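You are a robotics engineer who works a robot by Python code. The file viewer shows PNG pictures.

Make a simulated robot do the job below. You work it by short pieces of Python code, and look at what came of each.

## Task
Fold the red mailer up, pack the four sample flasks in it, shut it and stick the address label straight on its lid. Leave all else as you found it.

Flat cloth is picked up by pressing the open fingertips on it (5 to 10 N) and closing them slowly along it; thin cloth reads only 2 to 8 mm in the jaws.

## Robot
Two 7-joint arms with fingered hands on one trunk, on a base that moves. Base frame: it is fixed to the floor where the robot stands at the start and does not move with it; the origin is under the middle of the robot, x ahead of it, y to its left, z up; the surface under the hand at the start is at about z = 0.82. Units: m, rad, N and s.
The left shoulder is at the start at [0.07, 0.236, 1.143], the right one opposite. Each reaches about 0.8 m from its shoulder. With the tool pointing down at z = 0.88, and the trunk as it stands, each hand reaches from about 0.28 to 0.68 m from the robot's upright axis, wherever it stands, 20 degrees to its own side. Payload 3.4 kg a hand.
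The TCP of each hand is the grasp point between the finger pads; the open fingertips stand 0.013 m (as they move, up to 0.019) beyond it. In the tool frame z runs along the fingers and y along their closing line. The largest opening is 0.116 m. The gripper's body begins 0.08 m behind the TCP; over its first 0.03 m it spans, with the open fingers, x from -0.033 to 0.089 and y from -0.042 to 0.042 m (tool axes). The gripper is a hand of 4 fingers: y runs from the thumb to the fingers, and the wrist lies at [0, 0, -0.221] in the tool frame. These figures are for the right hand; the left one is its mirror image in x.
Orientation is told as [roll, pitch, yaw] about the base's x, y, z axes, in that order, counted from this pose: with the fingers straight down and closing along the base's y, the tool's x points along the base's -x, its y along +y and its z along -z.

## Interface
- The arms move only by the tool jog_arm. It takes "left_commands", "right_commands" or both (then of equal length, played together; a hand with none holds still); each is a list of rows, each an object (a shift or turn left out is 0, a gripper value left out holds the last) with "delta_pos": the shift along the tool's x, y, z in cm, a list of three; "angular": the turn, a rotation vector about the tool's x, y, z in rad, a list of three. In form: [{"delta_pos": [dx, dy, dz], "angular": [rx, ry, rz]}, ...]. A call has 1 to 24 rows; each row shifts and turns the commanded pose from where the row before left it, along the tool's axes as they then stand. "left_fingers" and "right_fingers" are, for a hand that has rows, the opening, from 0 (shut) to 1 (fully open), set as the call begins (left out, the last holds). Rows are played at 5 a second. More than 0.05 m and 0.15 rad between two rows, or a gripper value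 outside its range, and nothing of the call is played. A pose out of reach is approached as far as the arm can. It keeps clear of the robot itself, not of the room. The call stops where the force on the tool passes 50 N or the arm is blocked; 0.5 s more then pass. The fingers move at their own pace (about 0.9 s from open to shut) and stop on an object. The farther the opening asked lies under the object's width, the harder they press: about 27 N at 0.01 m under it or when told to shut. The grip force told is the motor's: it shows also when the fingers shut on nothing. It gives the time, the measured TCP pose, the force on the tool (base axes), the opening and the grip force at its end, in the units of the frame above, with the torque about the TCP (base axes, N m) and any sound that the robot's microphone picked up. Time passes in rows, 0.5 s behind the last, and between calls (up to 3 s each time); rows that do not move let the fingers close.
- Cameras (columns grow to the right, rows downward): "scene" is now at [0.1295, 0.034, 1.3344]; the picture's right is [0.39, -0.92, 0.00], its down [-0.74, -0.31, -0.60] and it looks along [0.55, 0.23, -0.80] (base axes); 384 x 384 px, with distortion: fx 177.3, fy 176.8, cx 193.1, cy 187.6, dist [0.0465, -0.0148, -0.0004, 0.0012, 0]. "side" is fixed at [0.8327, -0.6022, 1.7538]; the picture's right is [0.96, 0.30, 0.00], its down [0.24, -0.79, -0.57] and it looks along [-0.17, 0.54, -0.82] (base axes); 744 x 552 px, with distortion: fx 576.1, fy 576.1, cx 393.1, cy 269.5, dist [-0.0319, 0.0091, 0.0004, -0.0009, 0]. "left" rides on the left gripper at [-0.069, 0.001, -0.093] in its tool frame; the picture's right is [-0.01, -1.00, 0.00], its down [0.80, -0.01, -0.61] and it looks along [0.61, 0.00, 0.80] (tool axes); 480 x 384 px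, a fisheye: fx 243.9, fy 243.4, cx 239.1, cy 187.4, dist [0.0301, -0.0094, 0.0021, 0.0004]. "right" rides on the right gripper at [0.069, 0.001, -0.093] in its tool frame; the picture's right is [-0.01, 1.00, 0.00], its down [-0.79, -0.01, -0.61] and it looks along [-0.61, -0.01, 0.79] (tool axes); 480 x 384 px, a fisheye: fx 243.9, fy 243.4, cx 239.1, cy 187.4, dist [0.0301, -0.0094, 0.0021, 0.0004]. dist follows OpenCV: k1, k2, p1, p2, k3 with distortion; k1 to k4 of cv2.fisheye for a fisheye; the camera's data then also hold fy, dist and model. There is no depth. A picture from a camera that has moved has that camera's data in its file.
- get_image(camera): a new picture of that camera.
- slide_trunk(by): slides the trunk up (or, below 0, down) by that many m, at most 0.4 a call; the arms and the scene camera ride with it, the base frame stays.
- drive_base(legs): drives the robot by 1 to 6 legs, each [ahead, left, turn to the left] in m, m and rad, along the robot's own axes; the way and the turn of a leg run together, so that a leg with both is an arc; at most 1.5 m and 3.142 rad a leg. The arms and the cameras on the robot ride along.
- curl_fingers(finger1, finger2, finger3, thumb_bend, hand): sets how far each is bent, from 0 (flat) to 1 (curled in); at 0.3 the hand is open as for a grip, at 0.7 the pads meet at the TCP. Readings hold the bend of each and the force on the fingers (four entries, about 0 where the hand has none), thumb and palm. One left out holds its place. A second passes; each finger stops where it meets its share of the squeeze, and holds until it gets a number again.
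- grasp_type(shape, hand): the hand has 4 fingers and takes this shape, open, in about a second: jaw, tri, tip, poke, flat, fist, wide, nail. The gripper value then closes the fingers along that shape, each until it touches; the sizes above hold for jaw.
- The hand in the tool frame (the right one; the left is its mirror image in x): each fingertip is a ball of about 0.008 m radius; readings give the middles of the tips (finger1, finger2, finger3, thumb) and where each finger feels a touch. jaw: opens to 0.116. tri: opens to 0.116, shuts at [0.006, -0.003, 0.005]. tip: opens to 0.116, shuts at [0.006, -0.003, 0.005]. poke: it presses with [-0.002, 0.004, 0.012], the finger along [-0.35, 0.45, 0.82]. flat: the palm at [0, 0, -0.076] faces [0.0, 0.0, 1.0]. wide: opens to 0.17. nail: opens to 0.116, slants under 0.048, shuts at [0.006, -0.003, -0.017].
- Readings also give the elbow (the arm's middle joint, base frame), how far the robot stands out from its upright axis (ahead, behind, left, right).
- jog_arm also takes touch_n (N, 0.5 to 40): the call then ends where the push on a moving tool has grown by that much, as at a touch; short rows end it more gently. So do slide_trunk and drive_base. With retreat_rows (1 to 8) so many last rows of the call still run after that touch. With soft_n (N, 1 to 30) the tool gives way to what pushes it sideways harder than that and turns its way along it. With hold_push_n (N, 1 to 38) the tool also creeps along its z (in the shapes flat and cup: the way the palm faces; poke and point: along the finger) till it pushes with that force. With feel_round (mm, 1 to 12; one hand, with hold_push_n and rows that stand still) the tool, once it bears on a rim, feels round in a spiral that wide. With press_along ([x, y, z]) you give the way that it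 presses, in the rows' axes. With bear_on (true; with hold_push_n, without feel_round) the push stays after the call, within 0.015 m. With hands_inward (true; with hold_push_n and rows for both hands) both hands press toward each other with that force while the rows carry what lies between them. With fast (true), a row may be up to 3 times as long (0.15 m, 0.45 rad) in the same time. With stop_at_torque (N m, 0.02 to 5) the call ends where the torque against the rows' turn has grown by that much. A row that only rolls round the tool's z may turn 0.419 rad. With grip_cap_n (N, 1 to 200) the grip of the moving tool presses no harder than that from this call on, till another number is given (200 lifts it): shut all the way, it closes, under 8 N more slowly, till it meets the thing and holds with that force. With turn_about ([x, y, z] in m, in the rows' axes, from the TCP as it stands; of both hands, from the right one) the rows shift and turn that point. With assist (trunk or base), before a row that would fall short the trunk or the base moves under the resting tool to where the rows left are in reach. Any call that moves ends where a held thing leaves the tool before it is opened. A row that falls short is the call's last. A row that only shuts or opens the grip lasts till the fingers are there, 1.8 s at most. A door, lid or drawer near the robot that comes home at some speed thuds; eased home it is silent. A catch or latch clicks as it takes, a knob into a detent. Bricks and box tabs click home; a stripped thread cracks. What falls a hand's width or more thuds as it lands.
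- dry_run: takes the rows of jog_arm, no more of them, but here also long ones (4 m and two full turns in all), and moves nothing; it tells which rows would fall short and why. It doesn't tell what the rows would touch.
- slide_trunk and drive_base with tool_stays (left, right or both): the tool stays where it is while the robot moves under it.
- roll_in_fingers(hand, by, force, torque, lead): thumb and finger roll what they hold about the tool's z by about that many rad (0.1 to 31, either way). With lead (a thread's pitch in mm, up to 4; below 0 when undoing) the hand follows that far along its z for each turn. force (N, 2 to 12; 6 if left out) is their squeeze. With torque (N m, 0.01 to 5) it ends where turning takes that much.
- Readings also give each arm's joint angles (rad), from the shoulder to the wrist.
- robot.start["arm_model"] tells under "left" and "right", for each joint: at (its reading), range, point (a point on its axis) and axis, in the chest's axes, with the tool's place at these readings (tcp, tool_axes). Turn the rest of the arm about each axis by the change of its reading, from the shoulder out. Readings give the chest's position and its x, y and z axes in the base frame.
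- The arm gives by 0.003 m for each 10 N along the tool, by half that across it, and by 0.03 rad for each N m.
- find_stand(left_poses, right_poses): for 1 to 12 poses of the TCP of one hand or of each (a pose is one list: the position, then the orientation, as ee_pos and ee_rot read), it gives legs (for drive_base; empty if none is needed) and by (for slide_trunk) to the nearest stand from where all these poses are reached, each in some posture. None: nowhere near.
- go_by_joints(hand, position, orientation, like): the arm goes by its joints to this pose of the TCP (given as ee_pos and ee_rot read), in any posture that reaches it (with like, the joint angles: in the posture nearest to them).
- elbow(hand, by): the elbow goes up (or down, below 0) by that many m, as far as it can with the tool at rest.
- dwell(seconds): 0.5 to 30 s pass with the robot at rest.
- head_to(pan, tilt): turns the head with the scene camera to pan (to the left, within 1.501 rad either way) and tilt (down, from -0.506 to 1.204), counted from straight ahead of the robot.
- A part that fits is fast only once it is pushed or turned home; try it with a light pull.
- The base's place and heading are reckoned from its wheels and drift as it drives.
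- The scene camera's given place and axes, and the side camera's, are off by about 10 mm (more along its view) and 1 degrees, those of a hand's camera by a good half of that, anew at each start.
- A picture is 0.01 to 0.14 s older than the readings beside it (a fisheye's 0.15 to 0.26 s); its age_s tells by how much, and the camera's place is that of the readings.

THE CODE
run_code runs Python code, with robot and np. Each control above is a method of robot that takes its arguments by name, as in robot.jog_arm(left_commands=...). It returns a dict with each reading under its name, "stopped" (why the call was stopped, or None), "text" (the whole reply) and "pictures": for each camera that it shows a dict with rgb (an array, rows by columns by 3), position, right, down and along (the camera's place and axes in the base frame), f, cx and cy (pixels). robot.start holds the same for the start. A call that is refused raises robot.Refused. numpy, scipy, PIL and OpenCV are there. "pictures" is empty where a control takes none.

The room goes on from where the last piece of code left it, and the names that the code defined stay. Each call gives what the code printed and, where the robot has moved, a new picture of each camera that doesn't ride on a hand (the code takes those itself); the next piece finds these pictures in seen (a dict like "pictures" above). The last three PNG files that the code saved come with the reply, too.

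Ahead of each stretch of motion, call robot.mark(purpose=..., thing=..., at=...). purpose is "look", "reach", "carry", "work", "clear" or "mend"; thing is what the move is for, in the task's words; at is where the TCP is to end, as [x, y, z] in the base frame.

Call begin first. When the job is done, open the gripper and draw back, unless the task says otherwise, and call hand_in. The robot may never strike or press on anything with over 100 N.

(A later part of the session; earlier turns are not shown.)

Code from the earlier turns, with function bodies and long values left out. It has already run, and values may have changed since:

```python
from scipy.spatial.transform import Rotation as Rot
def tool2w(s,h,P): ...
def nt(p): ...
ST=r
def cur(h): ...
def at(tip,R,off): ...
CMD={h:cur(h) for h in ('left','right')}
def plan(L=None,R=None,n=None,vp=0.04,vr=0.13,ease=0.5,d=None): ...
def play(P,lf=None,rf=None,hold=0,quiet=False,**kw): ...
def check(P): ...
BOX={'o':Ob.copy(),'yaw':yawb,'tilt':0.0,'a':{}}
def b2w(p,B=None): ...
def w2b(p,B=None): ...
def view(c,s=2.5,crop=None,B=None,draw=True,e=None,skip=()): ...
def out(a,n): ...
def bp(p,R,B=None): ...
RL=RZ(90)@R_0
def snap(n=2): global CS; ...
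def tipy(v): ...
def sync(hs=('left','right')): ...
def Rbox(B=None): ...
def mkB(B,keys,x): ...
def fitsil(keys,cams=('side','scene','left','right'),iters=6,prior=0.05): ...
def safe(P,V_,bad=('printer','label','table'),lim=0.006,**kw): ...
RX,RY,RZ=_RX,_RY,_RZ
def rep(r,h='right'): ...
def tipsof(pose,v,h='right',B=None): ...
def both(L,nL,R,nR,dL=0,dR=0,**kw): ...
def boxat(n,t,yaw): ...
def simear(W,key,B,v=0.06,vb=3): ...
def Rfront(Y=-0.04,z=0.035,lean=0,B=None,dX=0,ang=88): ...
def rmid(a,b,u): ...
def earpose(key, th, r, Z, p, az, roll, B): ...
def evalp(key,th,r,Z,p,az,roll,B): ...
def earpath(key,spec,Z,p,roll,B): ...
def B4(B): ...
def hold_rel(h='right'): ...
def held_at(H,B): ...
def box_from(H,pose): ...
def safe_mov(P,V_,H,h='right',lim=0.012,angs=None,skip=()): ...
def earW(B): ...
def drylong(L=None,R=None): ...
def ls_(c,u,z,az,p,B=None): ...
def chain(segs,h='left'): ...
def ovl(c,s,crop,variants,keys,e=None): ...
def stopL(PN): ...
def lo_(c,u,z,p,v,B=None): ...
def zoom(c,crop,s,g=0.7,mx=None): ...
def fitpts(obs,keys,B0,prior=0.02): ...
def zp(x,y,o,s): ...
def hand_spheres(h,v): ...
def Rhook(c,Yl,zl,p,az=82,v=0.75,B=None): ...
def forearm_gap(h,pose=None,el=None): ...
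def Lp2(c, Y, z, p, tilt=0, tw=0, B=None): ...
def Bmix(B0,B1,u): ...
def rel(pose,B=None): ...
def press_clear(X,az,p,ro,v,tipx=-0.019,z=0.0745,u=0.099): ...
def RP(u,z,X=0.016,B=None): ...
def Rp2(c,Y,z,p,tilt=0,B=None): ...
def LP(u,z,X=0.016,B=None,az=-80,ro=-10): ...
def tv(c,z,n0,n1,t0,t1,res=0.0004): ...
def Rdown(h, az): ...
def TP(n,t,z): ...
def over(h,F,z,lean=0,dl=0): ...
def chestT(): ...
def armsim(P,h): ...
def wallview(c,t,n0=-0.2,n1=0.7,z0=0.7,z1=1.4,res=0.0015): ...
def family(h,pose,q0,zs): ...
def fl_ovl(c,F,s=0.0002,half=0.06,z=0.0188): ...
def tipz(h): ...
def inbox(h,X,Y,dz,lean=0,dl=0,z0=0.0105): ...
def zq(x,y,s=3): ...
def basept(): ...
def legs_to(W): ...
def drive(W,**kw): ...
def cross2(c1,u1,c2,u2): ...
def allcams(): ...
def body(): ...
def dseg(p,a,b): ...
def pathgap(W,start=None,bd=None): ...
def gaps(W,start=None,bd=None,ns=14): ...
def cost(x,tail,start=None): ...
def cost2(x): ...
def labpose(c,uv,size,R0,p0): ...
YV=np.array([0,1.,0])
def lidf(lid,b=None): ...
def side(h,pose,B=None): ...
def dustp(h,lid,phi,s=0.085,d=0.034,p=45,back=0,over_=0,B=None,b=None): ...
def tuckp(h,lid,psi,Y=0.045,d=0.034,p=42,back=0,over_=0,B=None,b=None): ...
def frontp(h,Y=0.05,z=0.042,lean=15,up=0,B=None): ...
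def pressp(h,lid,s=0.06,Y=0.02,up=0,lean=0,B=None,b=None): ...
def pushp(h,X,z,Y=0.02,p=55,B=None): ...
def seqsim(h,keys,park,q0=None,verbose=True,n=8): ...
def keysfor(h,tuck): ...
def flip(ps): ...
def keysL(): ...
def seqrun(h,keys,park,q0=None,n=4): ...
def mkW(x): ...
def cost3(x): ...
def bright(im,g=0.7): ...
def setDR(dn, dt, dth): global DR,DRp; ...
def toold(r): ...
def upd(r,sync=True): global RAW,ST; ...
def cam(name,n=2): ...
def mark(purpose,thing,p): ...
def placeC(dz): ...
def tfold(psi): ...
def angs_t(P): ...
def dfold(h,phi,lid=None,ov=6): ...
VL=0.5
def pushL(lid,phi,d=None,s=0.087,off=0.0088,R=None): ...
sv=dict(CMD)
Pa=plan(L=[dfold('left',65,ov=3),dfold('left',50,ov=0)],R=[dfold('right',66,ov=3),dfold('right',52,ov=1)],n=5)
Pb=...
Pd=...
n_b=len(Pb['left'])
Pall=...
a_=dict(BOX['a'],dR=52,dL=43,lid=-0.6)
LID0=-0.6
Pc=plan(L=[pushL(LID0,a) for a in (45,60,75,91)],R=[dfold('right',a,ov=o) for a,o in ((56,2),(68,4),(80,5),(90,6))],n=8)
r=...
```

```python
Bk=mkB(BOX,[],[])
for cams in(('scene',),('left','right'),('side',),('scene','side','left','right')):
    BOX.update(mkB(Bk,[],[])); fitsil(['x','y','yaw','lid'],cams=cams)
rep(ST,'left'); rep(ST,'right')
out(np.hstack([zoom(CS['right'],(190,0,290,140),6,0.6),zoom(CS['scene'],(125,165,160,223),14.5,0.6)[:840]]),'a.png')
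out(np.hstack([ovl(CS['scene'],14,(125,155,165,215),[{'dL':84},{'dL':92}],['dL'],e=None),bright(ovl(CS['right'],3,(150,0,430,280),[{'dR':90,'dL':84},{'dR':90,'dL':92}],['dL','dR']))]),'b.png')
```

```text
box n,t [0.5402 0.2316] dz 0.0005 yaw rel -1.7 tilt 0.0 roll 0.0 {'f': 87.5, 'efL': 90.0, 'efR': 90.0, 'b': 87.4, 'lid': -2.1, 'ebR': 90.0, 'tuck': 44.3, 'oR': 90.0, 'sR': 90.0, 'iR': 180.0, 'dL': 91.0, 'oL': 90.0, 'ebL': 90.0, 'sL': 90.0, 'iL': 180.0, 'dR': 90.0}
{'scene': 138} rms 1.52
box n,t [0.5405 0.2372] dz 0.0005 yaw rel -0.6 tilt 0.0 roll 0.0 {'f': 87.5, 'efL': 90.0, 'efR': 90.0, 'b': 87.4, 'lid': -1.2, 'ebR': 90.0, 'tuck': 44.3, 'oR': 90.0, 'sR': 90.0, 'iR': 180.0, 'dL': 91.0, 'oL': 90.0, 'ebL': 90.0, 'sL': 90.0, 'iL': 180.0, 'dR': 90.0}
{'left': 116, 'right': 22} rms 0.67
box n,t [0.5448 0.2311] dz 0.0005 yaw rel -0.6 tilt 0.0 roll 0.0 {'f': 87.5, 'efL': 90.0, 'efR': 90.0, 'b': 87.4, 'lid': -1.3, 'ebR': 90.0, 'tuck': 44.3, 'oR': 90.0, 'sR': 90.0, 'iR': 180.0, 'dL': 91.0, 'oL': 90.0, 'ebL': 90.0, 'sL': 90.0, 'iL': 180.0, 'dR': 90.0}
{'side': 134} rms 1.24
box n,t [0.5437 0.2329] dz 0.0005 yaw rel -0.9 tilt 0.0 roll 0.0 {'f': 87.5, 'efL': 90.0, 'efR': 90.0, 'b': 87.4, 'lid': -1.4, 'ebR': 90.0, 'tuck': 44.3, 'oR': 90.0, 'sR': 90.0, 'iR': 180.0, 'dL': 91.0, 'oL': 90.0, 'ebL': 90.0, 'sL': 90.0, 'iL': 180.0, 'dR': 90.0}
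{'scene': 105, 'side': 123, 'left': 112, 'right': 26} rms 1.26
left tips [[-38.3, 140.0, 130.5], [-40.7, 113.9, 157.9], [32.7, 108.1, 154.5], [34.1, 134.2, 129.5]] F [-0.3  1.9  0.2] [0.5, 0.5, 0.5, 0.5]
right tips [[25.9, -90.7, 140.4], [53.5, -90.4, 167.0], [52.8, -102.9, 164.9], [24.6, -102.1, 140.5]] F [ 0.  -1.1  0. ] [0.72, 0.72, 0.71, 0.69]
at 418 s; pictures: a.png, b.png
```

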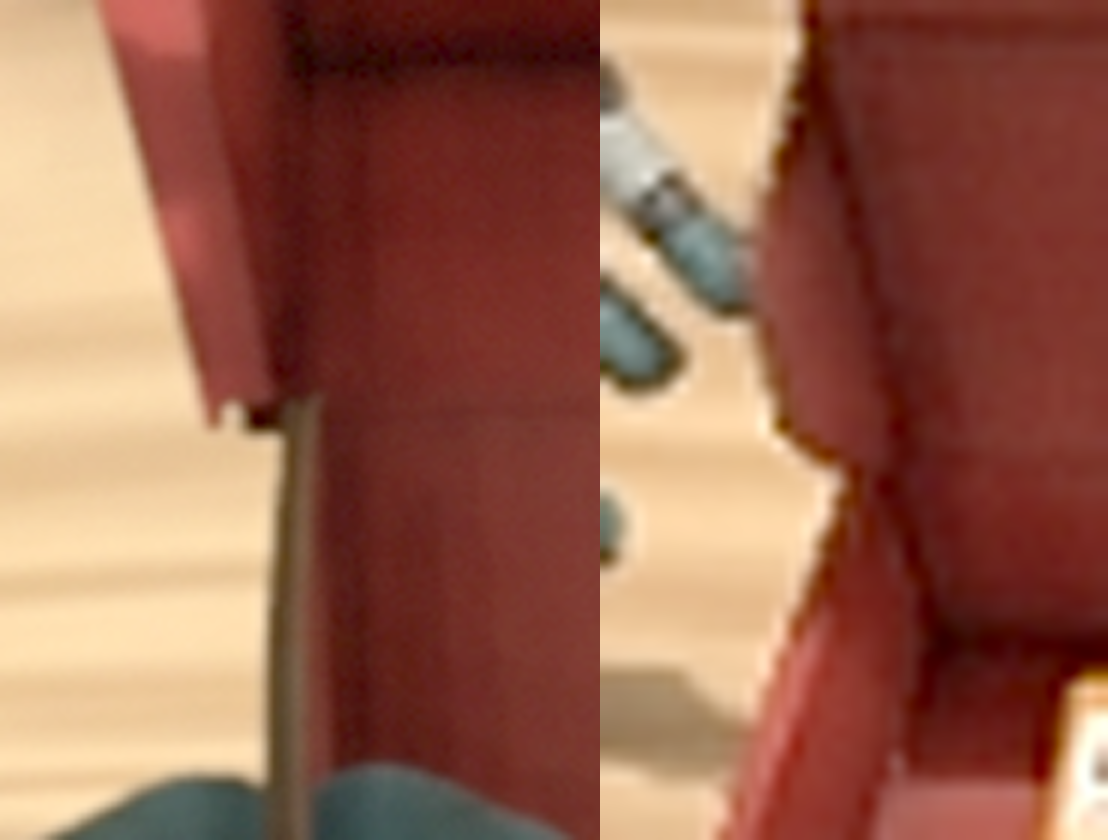

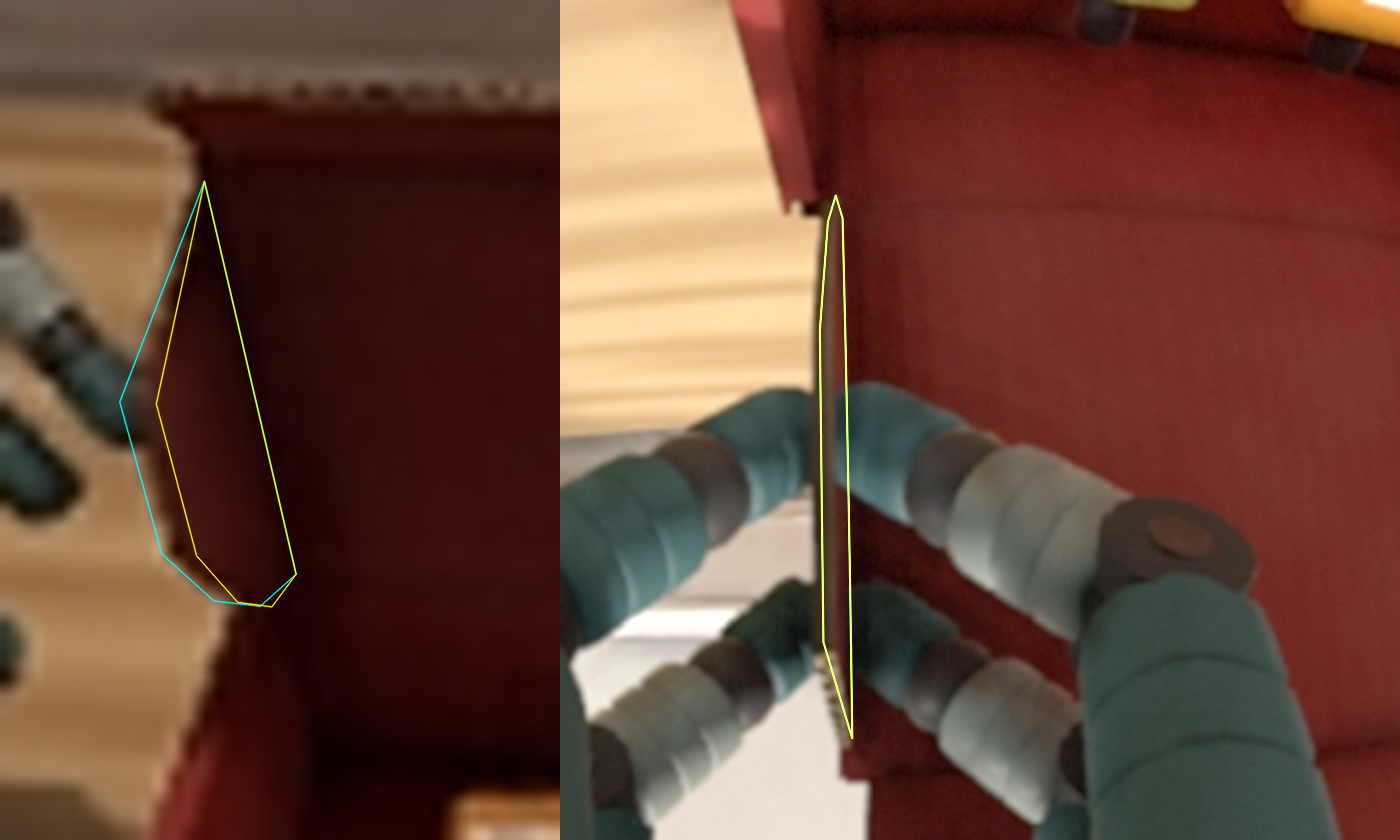

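```python
def rotabout(ps,pt,ax,deg):
    R=Rot.from_rotvec(np.array(ax)*np.radians(deg)).as_matrix(); return pt+R@(ps[0]-pt),R@ps[1]
LIDs=BOX['a']['lid']; Hg,es,en=lidf(LIDs); HgW=b2w(Hg); axY=-(Rbox()@YV); esW=Rbox()@es
R1=rotabout(CMD['right'],b2w(Hg-0.096*YV),esW,-3.0)
tipL=CMD['left'][0]+CMD['left'][1]@np.array([0.019,-tipy(VL),0.005])-0.0042*(Rbox()@YV); RLf=CMD['left'][1]
def Rl_at(l): return rotabout(R1,HgW,axY,l-LIDs)
def Ll_at(l): return at(rotabout((tipL,RLf),HgW,axY,l-LIDs)[0],RLf,[0.019,-tipy(VL),0.005])
print(tipsof(R1,0.0,'right'),tipsof(Rl_at(45),0.0,'right'),tipsof(Ll_at(45),VL,'left'))
ls=[3,10,19,28]
P=plan(L=[Ll_at(l) for l in ls],R=[Rl_at(l) for l in ls],n=7)
if check(P):
    mark('work','red mailer: lid',Rl_at(45)[0])
    r=play(P); rep(ST,'left'); rep(ST,'right'); print(r['right_moment'],r.get('left_touch'))
snap(3); BOX['a'].update(dL=92,dR=93,lid=27)
out(np.hstack([bright(view(CS['left'],1.6)),bright(view(CS['right'],1.6))]),'b.png')
out(np.hstack([view(CS['scene'],6,(110,120,250,255)),view(CS['side'],4.5,(300,30,460,210))]),'a.png')
```

```text
[[31, -83, 139], [59, -87, 165], [57, -103, 165], [29, -99, 140]] [[-11, -83, 89], [-10, -87, 127], [-11, -103, 125], [-12, -99, 88]] [[-93, 135, 77], [-94, 108, 104], [-20, 101, 101], [-19, 128, 74]]
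7 rows: every row is in reach
t: 419.9
left_ee_pos: [0.484, 0.3954, 0.9389]
left_ee_rot: [0.05, 0.789, 1.604]
left_wrist_force: [0.9, 1.2, -0.1]
left_finger_gap: 0.0576
left_grasp_force: 0.1
left_finger forces: [0.0, 0.0, 1.9, 0.0, 0.0, 0.0]
left_touch: [-, -, [0.0238, -0.0414, 0.0135], -]
left_joint angles: [1.593, 1.136, -1.738, 1.625, -0.778, 1.234, 0.176]
left_elbow: [0.1962, 0.6302, 1.139]
right_ee_pos: [0.5415, 0.1814, 0.9501]
right_ee_rot: [0.172, -1.223, -0.202]
right_wrist_force: [0.3, -1.6, 1.6]
right_finger_gap: 0.0044
right_grasp_force: 27.6
right_finger forces: [26.7, 21.2, 20.7, 0.0, 28.4, 0.1]
right_touch: [[0.0177, -0.0001, 0.0034], [-0.0193, 0.0018, 0.0022], [-0.0172, -0.002, 0.0031], [0.0188, -0.0033, 0.0023]]
right_joint angles: [2.011, -0.044, -2.26, 2.044, 0.698, -1.604, 0.949]
right_elbow: [0.3912, -0.0267, 1.2436]
left joints allow a turn about the tool's z of: [3.316, -3.142]
right joints allow a turn about the tool's z of: [3.665, -1.222]
left off plan mm [0.8 3.1 0. ] deg 0.4
right off plan mm [-1.3 -1.5 -2.1] deg 0.7
left tips [[-76.1, 136.6, 101.4], [-78.5, 110.5, 128.8], [-5.1, 104.7, 125.4], [-3.7, 130.8, 100.4]] F [ 1.   1.1 -0.1] [0.5, 0.5, 0.5, 0.5]
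right tips [[-4.1, -88.8, 109.3], [7.1, -89.8, 145.9], [6.1, -104.1, 144.4], [-5.8, -100.1, 108.5]] F [ 0.2 -1.6  1.6] [0.72, 0.72, 0.71, 0.69]
[-0.05, 0.13, 0.0] [None, None, [0.0238, -0.0414, 0.0135], None]
at 420 s; pictures: scene, side, b.png, a.png
```

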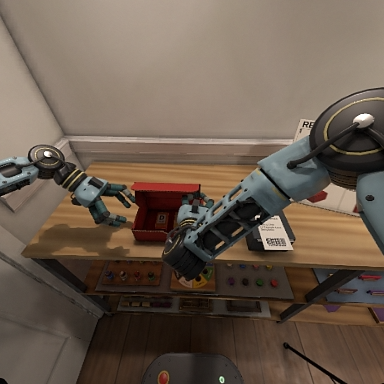

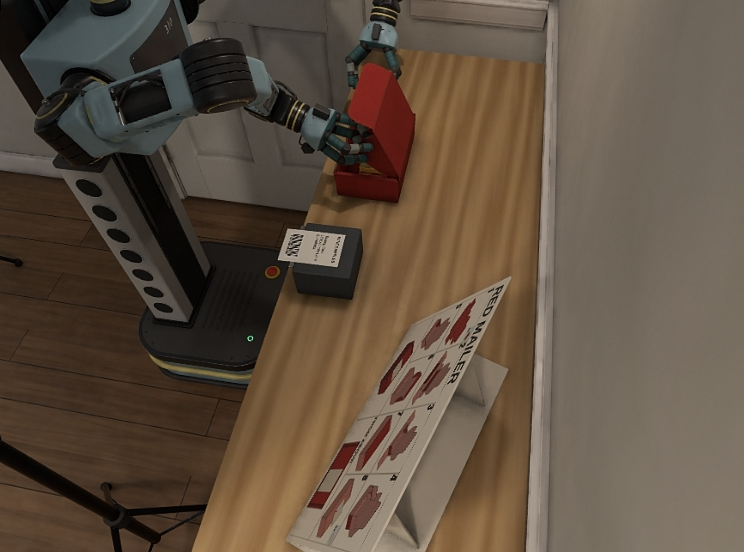

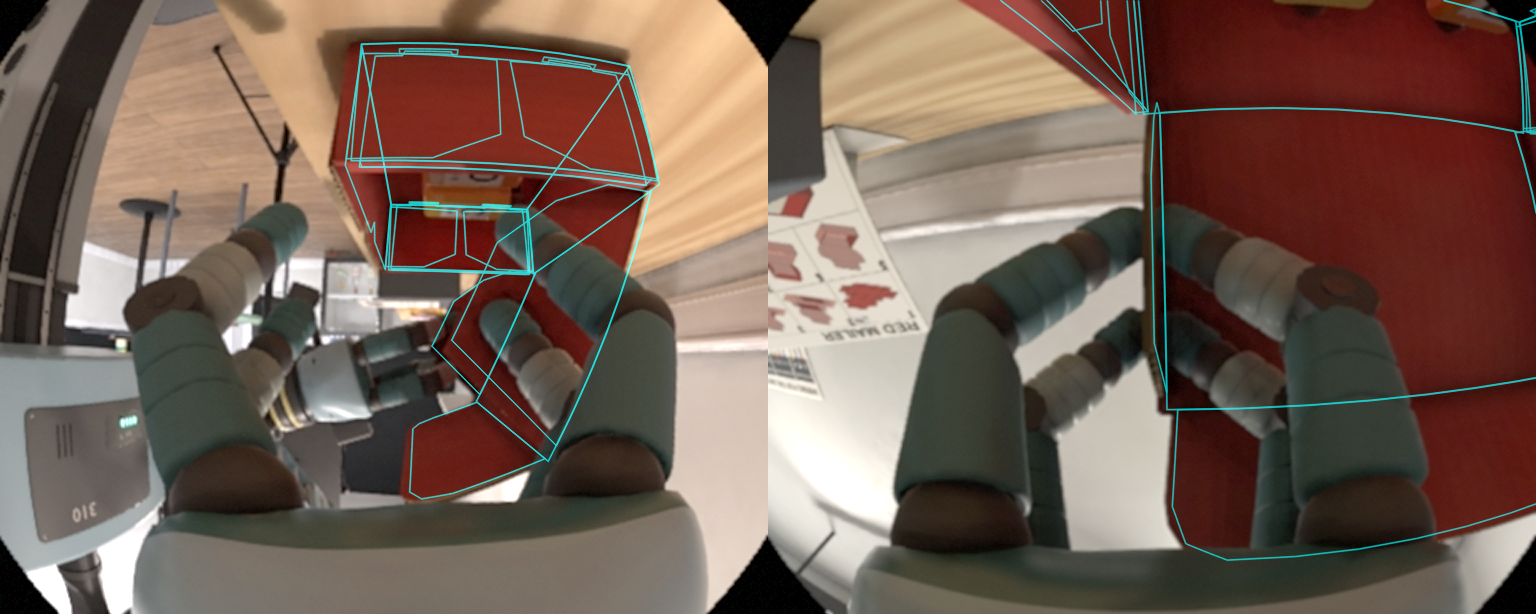

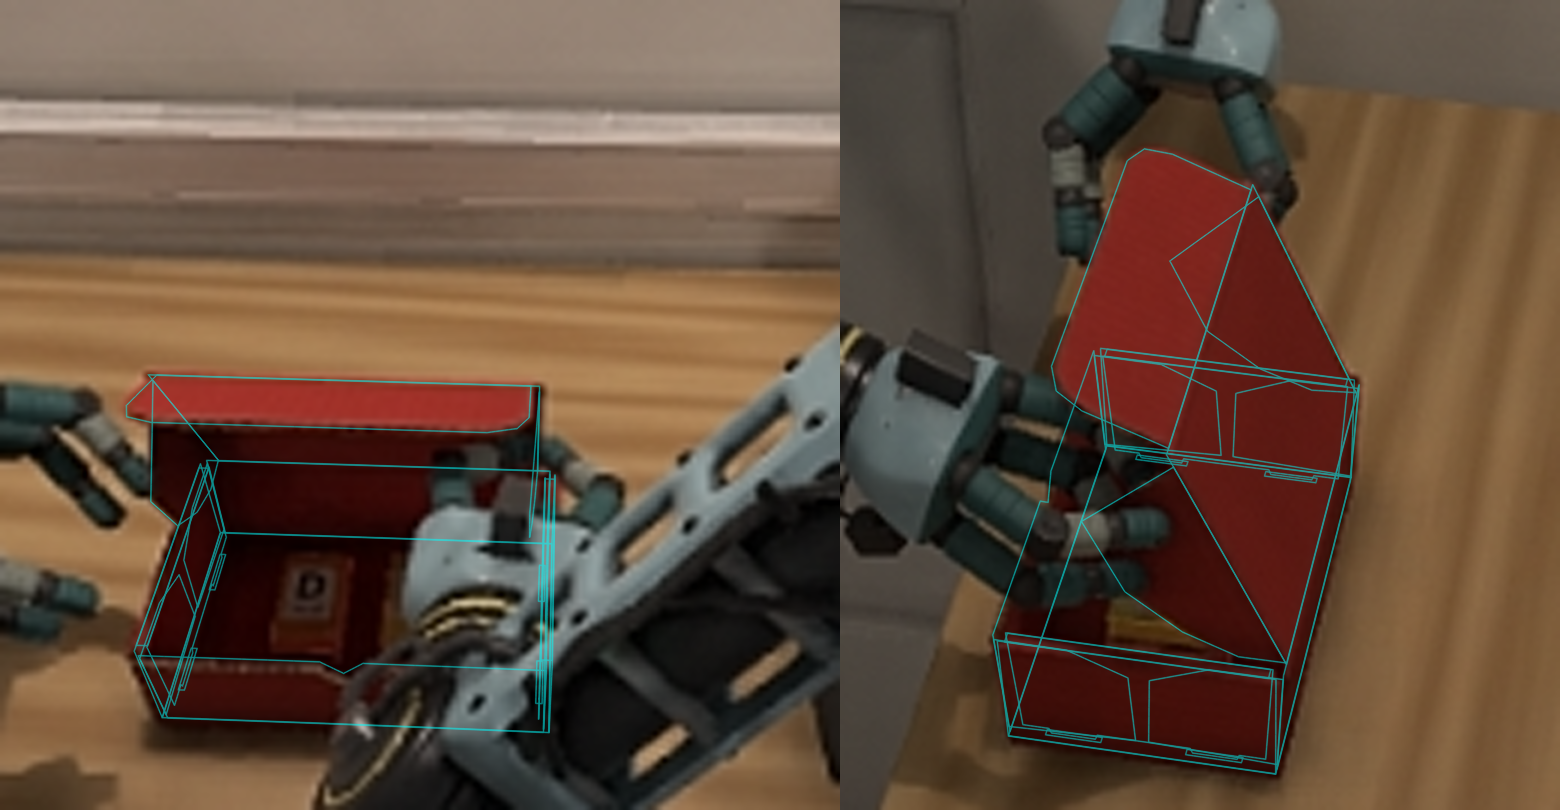

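```python
ls=[34,40,45]
P=plan(L=[Ll_at(l) for l in ls],R=[Rl_at(l) for l in ls],n=5)
safe({'right':P['right'][-1:],'left':P['left'][-1:]},{'left':VL,'right':0.0},angs=[{'lid':45}],show=0.015,skip=('dL','dR','lid'))
if check(P):
    r=play(P,touch_n=8); rep(ST,'left'); rep(ST,'right'); print(r['right_moment'],r.get('left_touch'))
snap(3); BOX['a'].update(lid=44); Bk=mkB(BOX,[],[]); fitsil(['x','y','yaw','lid','tuck'],cams=('scene','side','left'))
out(np.hstack([bright(view(CS['left'],1.6,draw=False)),bright(view(CS['right'],1.6,draw=False))]),'b.png')
out(np.hstack([view(CS['scene'],6,(110,140,250,275)),view(CS['side'],4.5,(300,30,460,210))]),'a.png')
```

```text
{'r f:f-cprox': (0.0144, 0), 'r oR:f-cprox': (0.0137, 0), 'r oR:f-cmid': (0.0116, 0), 'r oR:f-ctip': (0.0144, 0), 'r sR:f-cprox': (0.0149, 0), 'r sR:f-cmid': (0.0116, 0), 'r sR:f-ctip': (0.0132, 0), 'r iR:f-cmid': (0.0125, 0), 'r iR:f-ctip': (0.0132, 0), 'l oL:f-ctip': (0.0139, 0), 'l sL:f-ctip': (0.0139, 0), 'hands': (0.1289, 0, 'f-otip', 'f+cmid')}
5 rows: every row is in reach
t: 421.8
left_ee_pos: [0.4693, 0.3937, 0.913]
left_ee_rot: [0.05, 0.79, 1.603]
left_wrist_force: [0.8, 1.4, 0.4]
left_finger_gap: 0.0577
left_grasp_force: 0.2
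left_finger forces: [0.1, 0.0, 1.6, 0.0, 0.1, 0.0]
left_touch: [-, -, [0.0227, -0.041, 0.0136], -]
left_joint angles: [1.55, 1.171, -1.756, 1.677, -0.796, 1.18, 0.15]
left_elbow: [0.1884, 0.6345, 1.1345]
right_ee_pos: [0.5257, 0.1782, 0.9288]
right_ee_rot: [1.126, -1.469, -1.141]
right_wrist_force: [0.0, -1.5, 0.7]
right_finger_gap: 0.0043
right_grasp_force: 27.1
right_finger forces: [26.3, 21.8, 20.9, 0.1, 28.3, 0.0]
right_touch: [[0.0187, 0.0007, 0.0038], [-0.0187, 0.0007, 0.002], [-0.018, -0.0018, 0.0029], [0.0193, -0.003, 0.003]]
right_joint angles: [1.815, -0.222, -2.424, 1.948, 0.489, -1.922, 1.141]
right_elbow: [0.3901, 0.0191, 1.1825]
left joints allow a turn about the tool's z of: [3.142, -3.142]
right joints allow a turn about the tool's z of: [3.142, -0.698]
left off plan mm [ 0.4  2.6 -1.3] deg 0.3
right off plan mm [-1.1 -3.3 -0.4] deg 0.5
left tips [[-90.9, 136.1, 75.5], [-93.3, 110.1, 102.9], [-19.9, 104.2, 99.5], [-18.5, 130.3, 74.5]] F [0.9 1.3 0.4] [0.5, 0.5, 0.5, 0.5]
right tips [[-14.4, -90.7, 88.1], [-14.5, -91.7, 126.4], [-15.1, -105.9, 124.6], [-15.7, -102.0, 86.8]] F [-0.1 -1.5  0.7] [0.72, 0.72, 0.71, 0.69]
[-0.1, 0.15, 0.0] [None, None, [0.0227, -0.041, 0.0136], None]
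box n,t [0.5435 0.2329] dz 0.0005 yaw rel -1.2 tilt 0.0 roll 0.0 {'f': 87.5, 'efL': 90.0, 'efR': 90.0, 'b': 87.4, 'lid': 44.6, 'ebR': 90.0, 'tuck': 39.1, 'oR': 90.0, 'sR': 90.0, 'iR': 180.0, 'dL': 92.0, 'oL': 90.0, 'ebL': 90.0, 'sL': 90.0, 'iL': 180.0, 'dR': 93.0}
{'scene': 100, 'side': 95, 'left': 65} rms 1.20
at 422 s; pictures: scene, side, b.png, a.png
```

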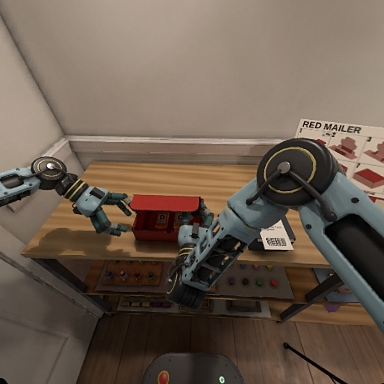

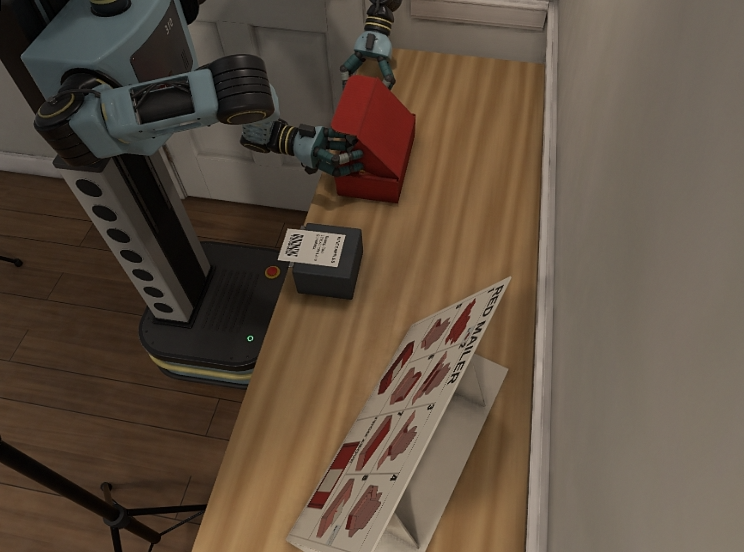

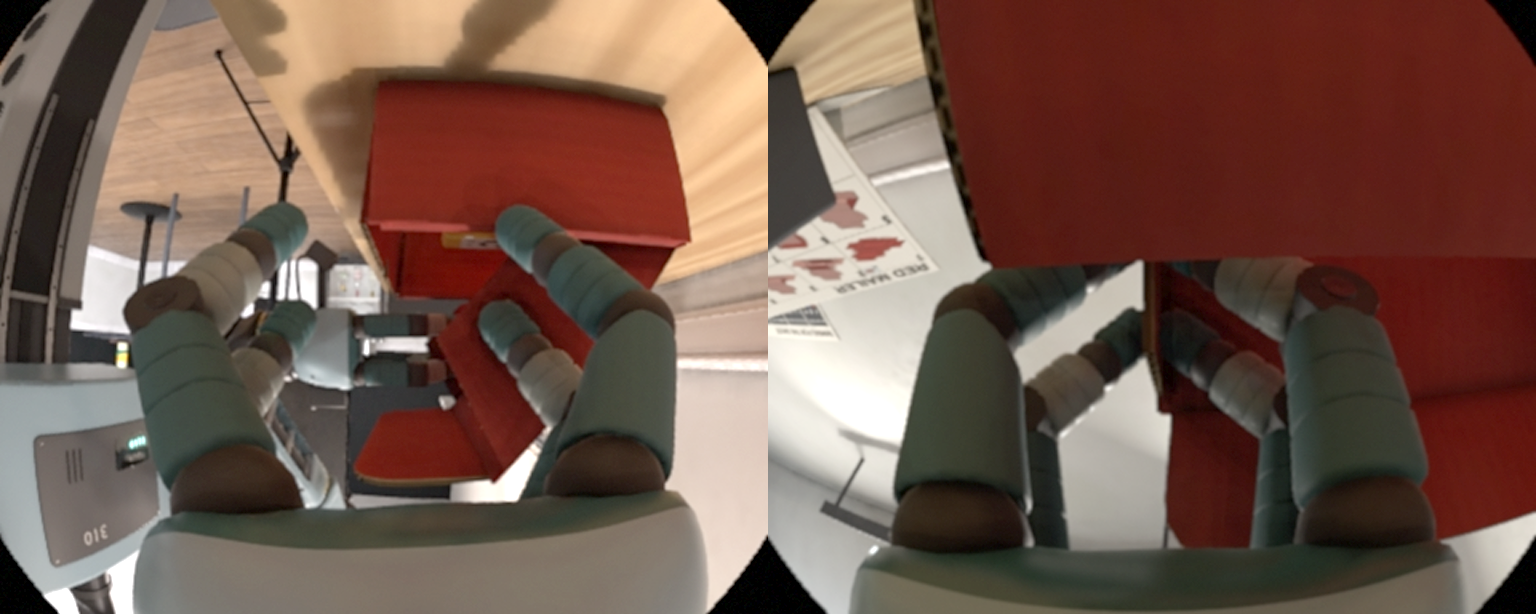

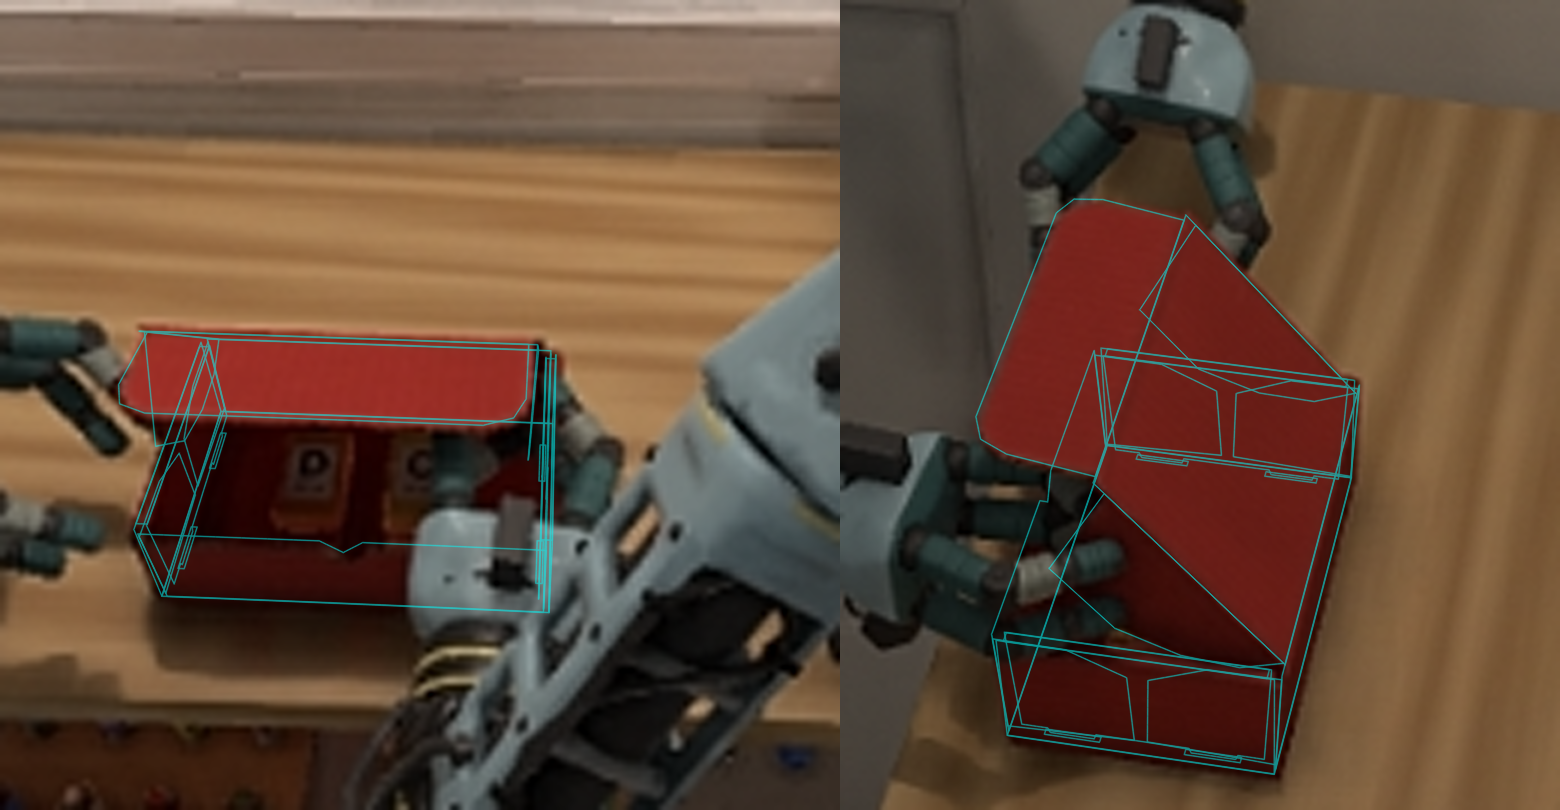

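```python
def lidpress(lid,up=0.0,s=None,Y=0.0,lean=0):
    Hg,es,en=lidf(lid); s=0.054-0.008*np.radians(lid-45) if s is None else s
    R=RX(-lean)@RL; return bp(*at(Hg+s*es+Y*YV-en*(0.0090+up),R,[0,tipy(VL),0.005]))
pl,Rl_=CMD['left']; lp=lidpress(44.6,0.004); print(tipsof(lp,VL,'left'))
L_=[(pl+Rbox()@np.array([0.002,0.016,0.006]),Rl_),(b2w([0.025,0.135,0.135]),rmid(Rl_,lp[1],0.35)),(b2w([0.08,0.07,0.14]),rmid(Rl_,lp[1],0.85)),lidpress(44.6,0.018),lp]
P=plan(L=L_,n=12)
safe(P,{'left':VL,'right':0.0},show=0.012); ok=check(P)
for x in armsim(P,'left')[::3]: print(x)
```

```text
[[42, 19, 114], [42, -19, 114], [116, -19, 114], [116, 19, 114]]
{'hands': (0.0531, 11, 'f+omid', 'f+omid'), 'l lid:f+omid': (0.0061, 5), 'l lid:f+otip': (0.0031, 5), 'l dL:f+omid': (0.0061, 5), 'l dL:f+otip': (0.0031, 5), 'l lid:f+cmid': (0.0063, 11), 'l lid:f+ctip': (0.004, 11)}
12 rows: every row is in reach
(array([ 1.56,  1.18, -1.75,  1.63, -0.78,  1.23,  0.12]), np.float64(0.0), array([0.233, 0.626, 1.133]))
(array([ 1.7 ,  0.92, -1.75,  1.38, -0.94,  1.36,  0.29]), np.float64(0.0), array([0.29 , 0.586, 1.16 ]))
(array([ 1.79,  0.57, -1.83,  1.16, -1.12,  1.42,  0.47]), np.float64(0.0), array([0.345, 0.512, 1.186]))
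(array([ 1.79,  0.2 , -1.89,  0.91, -1.2 ,  1.47,  0.62]), np.float64(0.0), array([0.375, 0.416, 1.192]))
at 422 s; pictures: scene, side
```

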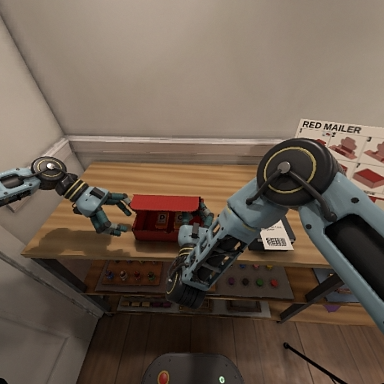

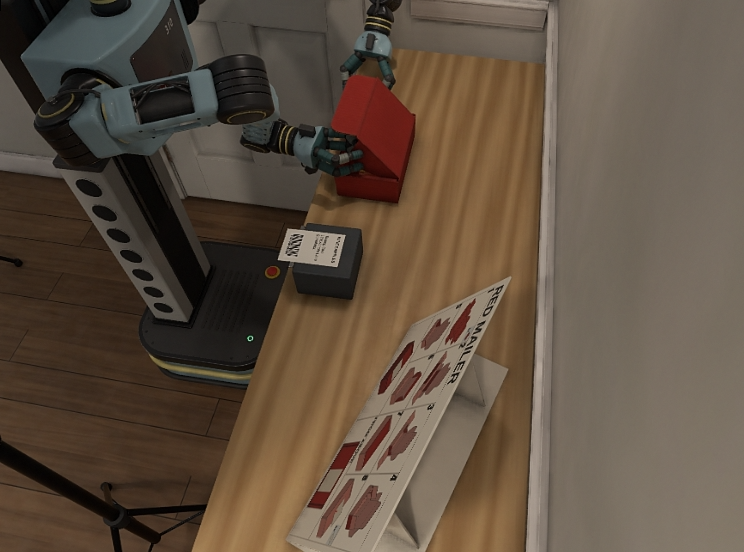

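```python
L_=[(pl+Rbox()@np.array([0.003,0.018,0.006]),Rl_),(b2w([0.03,0.15,0.14]),rmid(Rl_,lp[1],0.35)),(b2w([0.088,0.085,0.15]),rmid(Rl_,lp[1],0.85)),lidpress(44.6,0.02),lp]
Hg,es,en=lidf(44.6); R2=rotabout(CMD['right'],b2w(Hg-0.096*YV),Rbox()@es,3.5)
P=both(L_,13,[R2],3)
safe(P,{'left':VL,'right':0.0},show=0.009,skip=('dR',))
if check(P):
    mark('reach','red mailer: lid',lp[0])
    r=play(P,quiet=True); print(r['stopped'],r['left_finger forces'],r['right_wrist_force']); sync(['left'])
    snap(3); Bk=mkB(BOX,[],[]); BOX['a'].update(dL=87,dR=89); fitsil(['x','y','yaw','lid','tuck'],cams=('scene','side','left')); rep(ST,'left'); rep(ST,'right')
    Hg,es,en=lidf(BOX['a']['lid']); T=w2b(tool2w(ST,'left',np.array(ST['left_fingertips'])))[:2]; print('s',(T-Hg)@es,'above',-(T-Hg)@en)
    out(np.hstack([bright(view(CS['left'],1.6)),bright(view(CS['right'],1.6,draw=False))]),'b.png')
    out(np.hstack([view(CS['scene'],6,(110,140,250,275)),view(CS['side'],4.5,(300,30,460,210))]),'a.png')
```

```text
{'r lid:f+otip': (0.008, 0), 'hands': (0.0561, 12, 'f+omid', 'f+omid'), 'l lid:f+cmid': (0.0063, 12), 'l lid:f+ctip': (0.004, 12), 'l lid:f+omid': (0.0063, 12), 'l lid:f+otip': (0.004, 12)}
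13 rows: every row is in reach
None [0.0, 0.0, 0.0, 0.0, 0.0, 0.0] [0.41, -0.49, 1.4]
box n,t [0.5438 0.2318] dz 0.0005 yaw rel -2.0 tilt 0.0 roll 0.0 {'f': 87.5, 'efL': 90.0, 'efR': 90.0, 'b': 87.4, 'lid': 44.0, 'ebR': 90.0, 'tuck': 42.2, 'oR': 90.0, 'sR': 90.0, 'iR': 180.0, 'dL': 87.0, 'oL': 90.0, 'ebL': 90.0, 'sL': 90.0, 'iL': 180.0, 'dR': 89.0}
{'scene': 109, 'side': 106, 'left': 39} rms 1.43
left tips [[43.0, 20.9, 112.4], [42.5, -17.0, 113.2], [116.2, -14.7, 113.6], [115.6, 21.5, 114.4]] F [-0.4  0.1 -0.1] [0.5, 0.5, 0.5, 0.5]
right tips [[-14.2, -90.4, 86.0], [-14.4, -89.8, 124.3], [-14.2, -104.1, 123.2], [-15.2, -102.0, 86.6]] F [ 0.4 -0.5  1.4] [0.72, 0.72, 0.71, 0.69]
s [0.05243892 0.05327044] above [0.0115966  0.01175772]
at 426 s; pictures: scene, side, b.png, a.png
```

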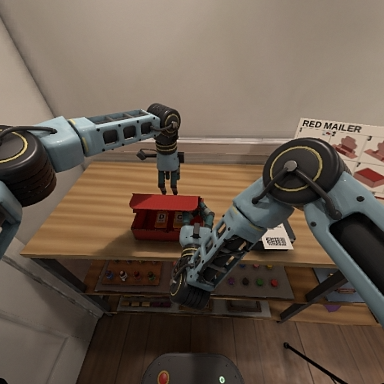

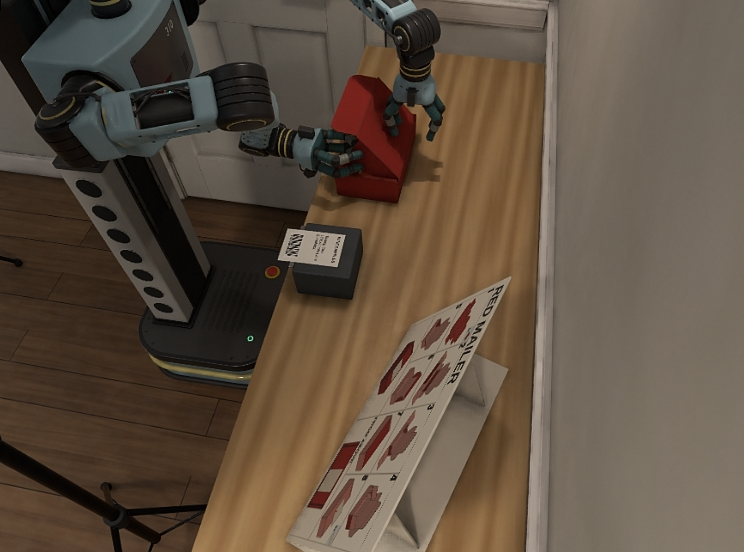

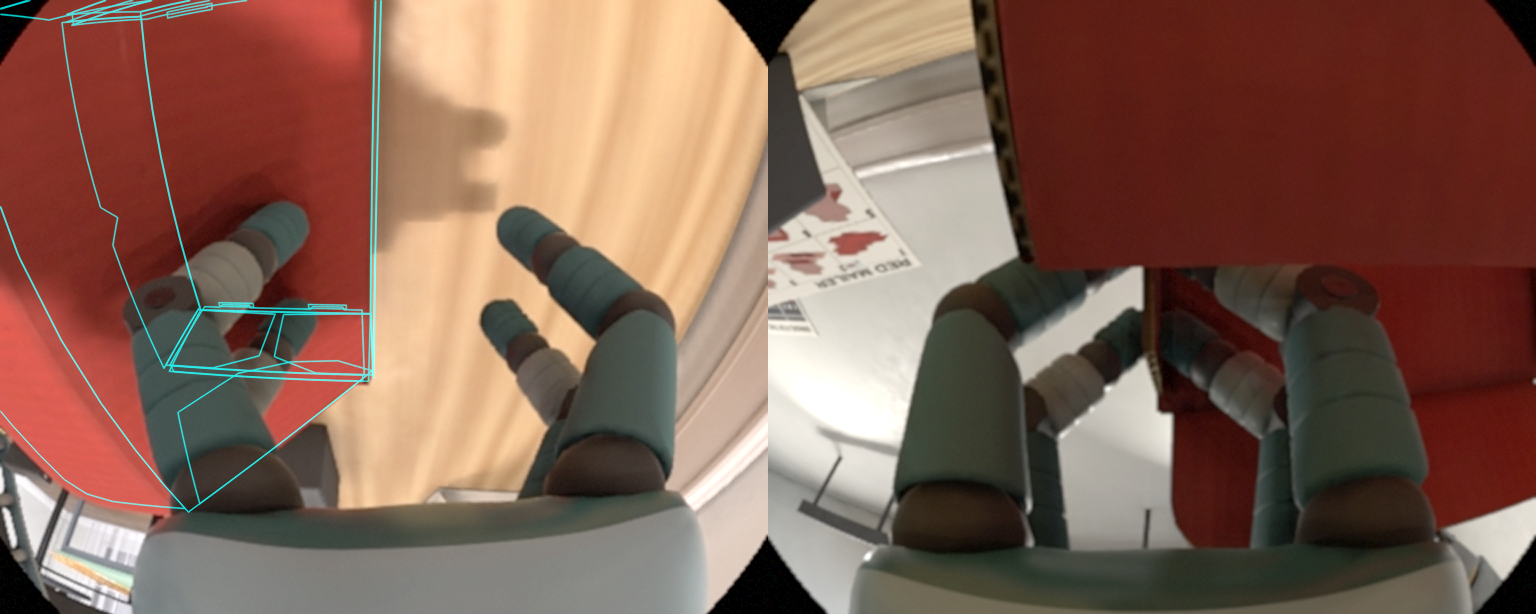

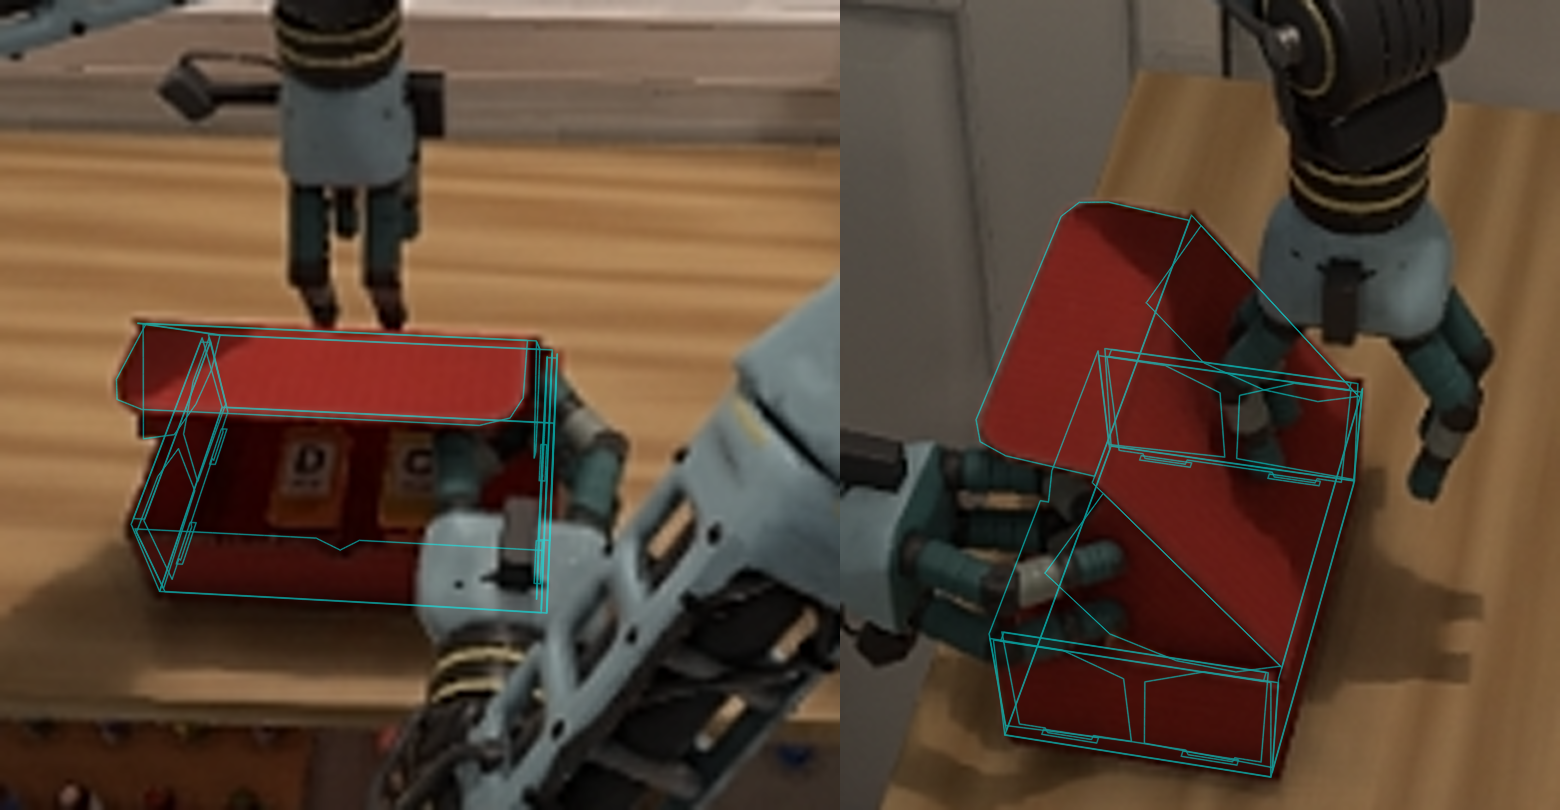

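```python
VR=0.2
def Rpush(p,az=0): return Rbox()@RZ(az)@RY(-(90-p))@np.diag([-1.,1,-1])
def tuckpush(lid,psi,d,off=0.009,Y=-0.0,p=55):
    Hg,es,en=lidf(lid); f=np.radians(psi); et=np.cos(f)*es+np.sin(f)*en; nn=-np.sin(f)*es+np.cos(f)*en
    return at(b2w(Hg+0.128*es+d*et-off*nn+Y*YV),Rpush(p),[-0.019,0,0.005])
pr,Rr=CMD['right']; Rp=Rpush(55); print(Rbox().T@Rp[:,2],Rbox().T@Rp[:,0],Rbox().T@Rr[:,0])
def ctr(x,y,z,u): return at(b2w([x,y,z]),rmid(Rr,Rp,u),[0,0,0.005])
LID1=49.5
th=tuckpush(LID1,42,0.047,0.017)
R_=[ctr(-0.043,-0.095,0.107,0.04),ctr(-0.080,-0.087,0.112,0.38),ctr(-0.108,-0.06,0.128,0.82),ctr(-0.112,-0.02,0.163,1.0),th]
PR=chain([([CMD['right']],dict(n=1)),(R_,dict(n=15))],'right')['right']
PL=chain([([lidpress(46.5,s=0.053)],dict(n=3)),([lidpress(LID1,s=0.0525)],dict(n=6))],'left')['left']; PL+=[PL[-1]]*(len(PR)-len(PL))
P={'left':PL,'right':PR}
safe(P,{'left':VL,'right':VR},angs=[{'lid':l} for l in np.interp(range(len(PR)),[0,2,8],[44,46.5,LID1])],show=0.012); check(P)
for x in armsim(P,'right')[::2]: print(x)
```

```text
[ 5.73576436e-01 -4.94072917e-18 -8.19152044e-01] [-8.19152044e-01 -7.72623303e-18 -5.73576436e-01] [-0.03081505  0.05617812 -0.99794511]
{'l lid:f+cmid': (0.0026, 2), 'l lid:f+ctip': (-0.0001, 7), 'l lid:f+omid': (0.0026, 2), 'l lid:f+otip': (-0.0001, 7), 'r lid:f+otip': (0.008, 0), 'r dR:f-cmid': (0.0113, 0), 'r dR:f-ctip': (0.0065, 0), 'r dR:f+otip': (0.0113, 1), 'r dR:f-otip': (0.0091, 0), 'hands': (0.0498, 0, 'f+omid', 'f+omid'), 'r tuck:f+omid': (0.0079, 11), 'r tuck:f+otip': (0.0056, 11), 'r tuck:f-otip': (0.006, 11), 'r tuck:f-omid': (0.0095, 11), 'r tuck:f+ctip': (0.0109, 15), 'r tuck:f-ctip': (0.0109, 15)}
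16 rows: every row is in reach
(array([ 1.8 , -0.19, -2.42,  1.96,  0.41, -1.91,  1.07]), np.float64(0.0), array([ 0.378, -0.016,  1.179]))
(array([ 1.8 , -0.19, -2.38,  2.05,  0.45, -1.99,  1.08]), np.float64(0.0), array([ 0.378, -0.013,  1.177]))
(array([ 1.83, -0.14, -2.28,  2.15,  0.53, -1.94,  1.03]), np.float64(0.0), array([ 0.379, -0.026,  1.188]))
(array([ 1.86, -0.05, -2.15,  2.22,  0.65, -1.85,  0.93]), np.float64(0.0), array([ 0.381, -0.047,  1.202]))
(array([ 1.88,  0.03, -2.01,  2.25,  0.8 , -1.75,  0.81]), np.float64(0.0), array([ 0.381, -0.068,  1.21 ]))
(array([ 1.88,  0.09, -1.87,  2.21,  0.98, -1.67,  0.67]), np.float64(0.0), array([ 0.381, -0.083,  1.213]))
(array([ 1.88,  0.08, -1.71,  2.08,  1.19, -1.64,  0.49]), np.float64(0.0), array([ 0.379, -0.079,  1.219]))
(array([ 1.87,  0.02, -1.67,  1.92,  1.26, -1.62,  0.39]), np.float64(0.0), array([ 0.378, -0.062,  1.217]))
at 426 s; pictures: scene, side
```

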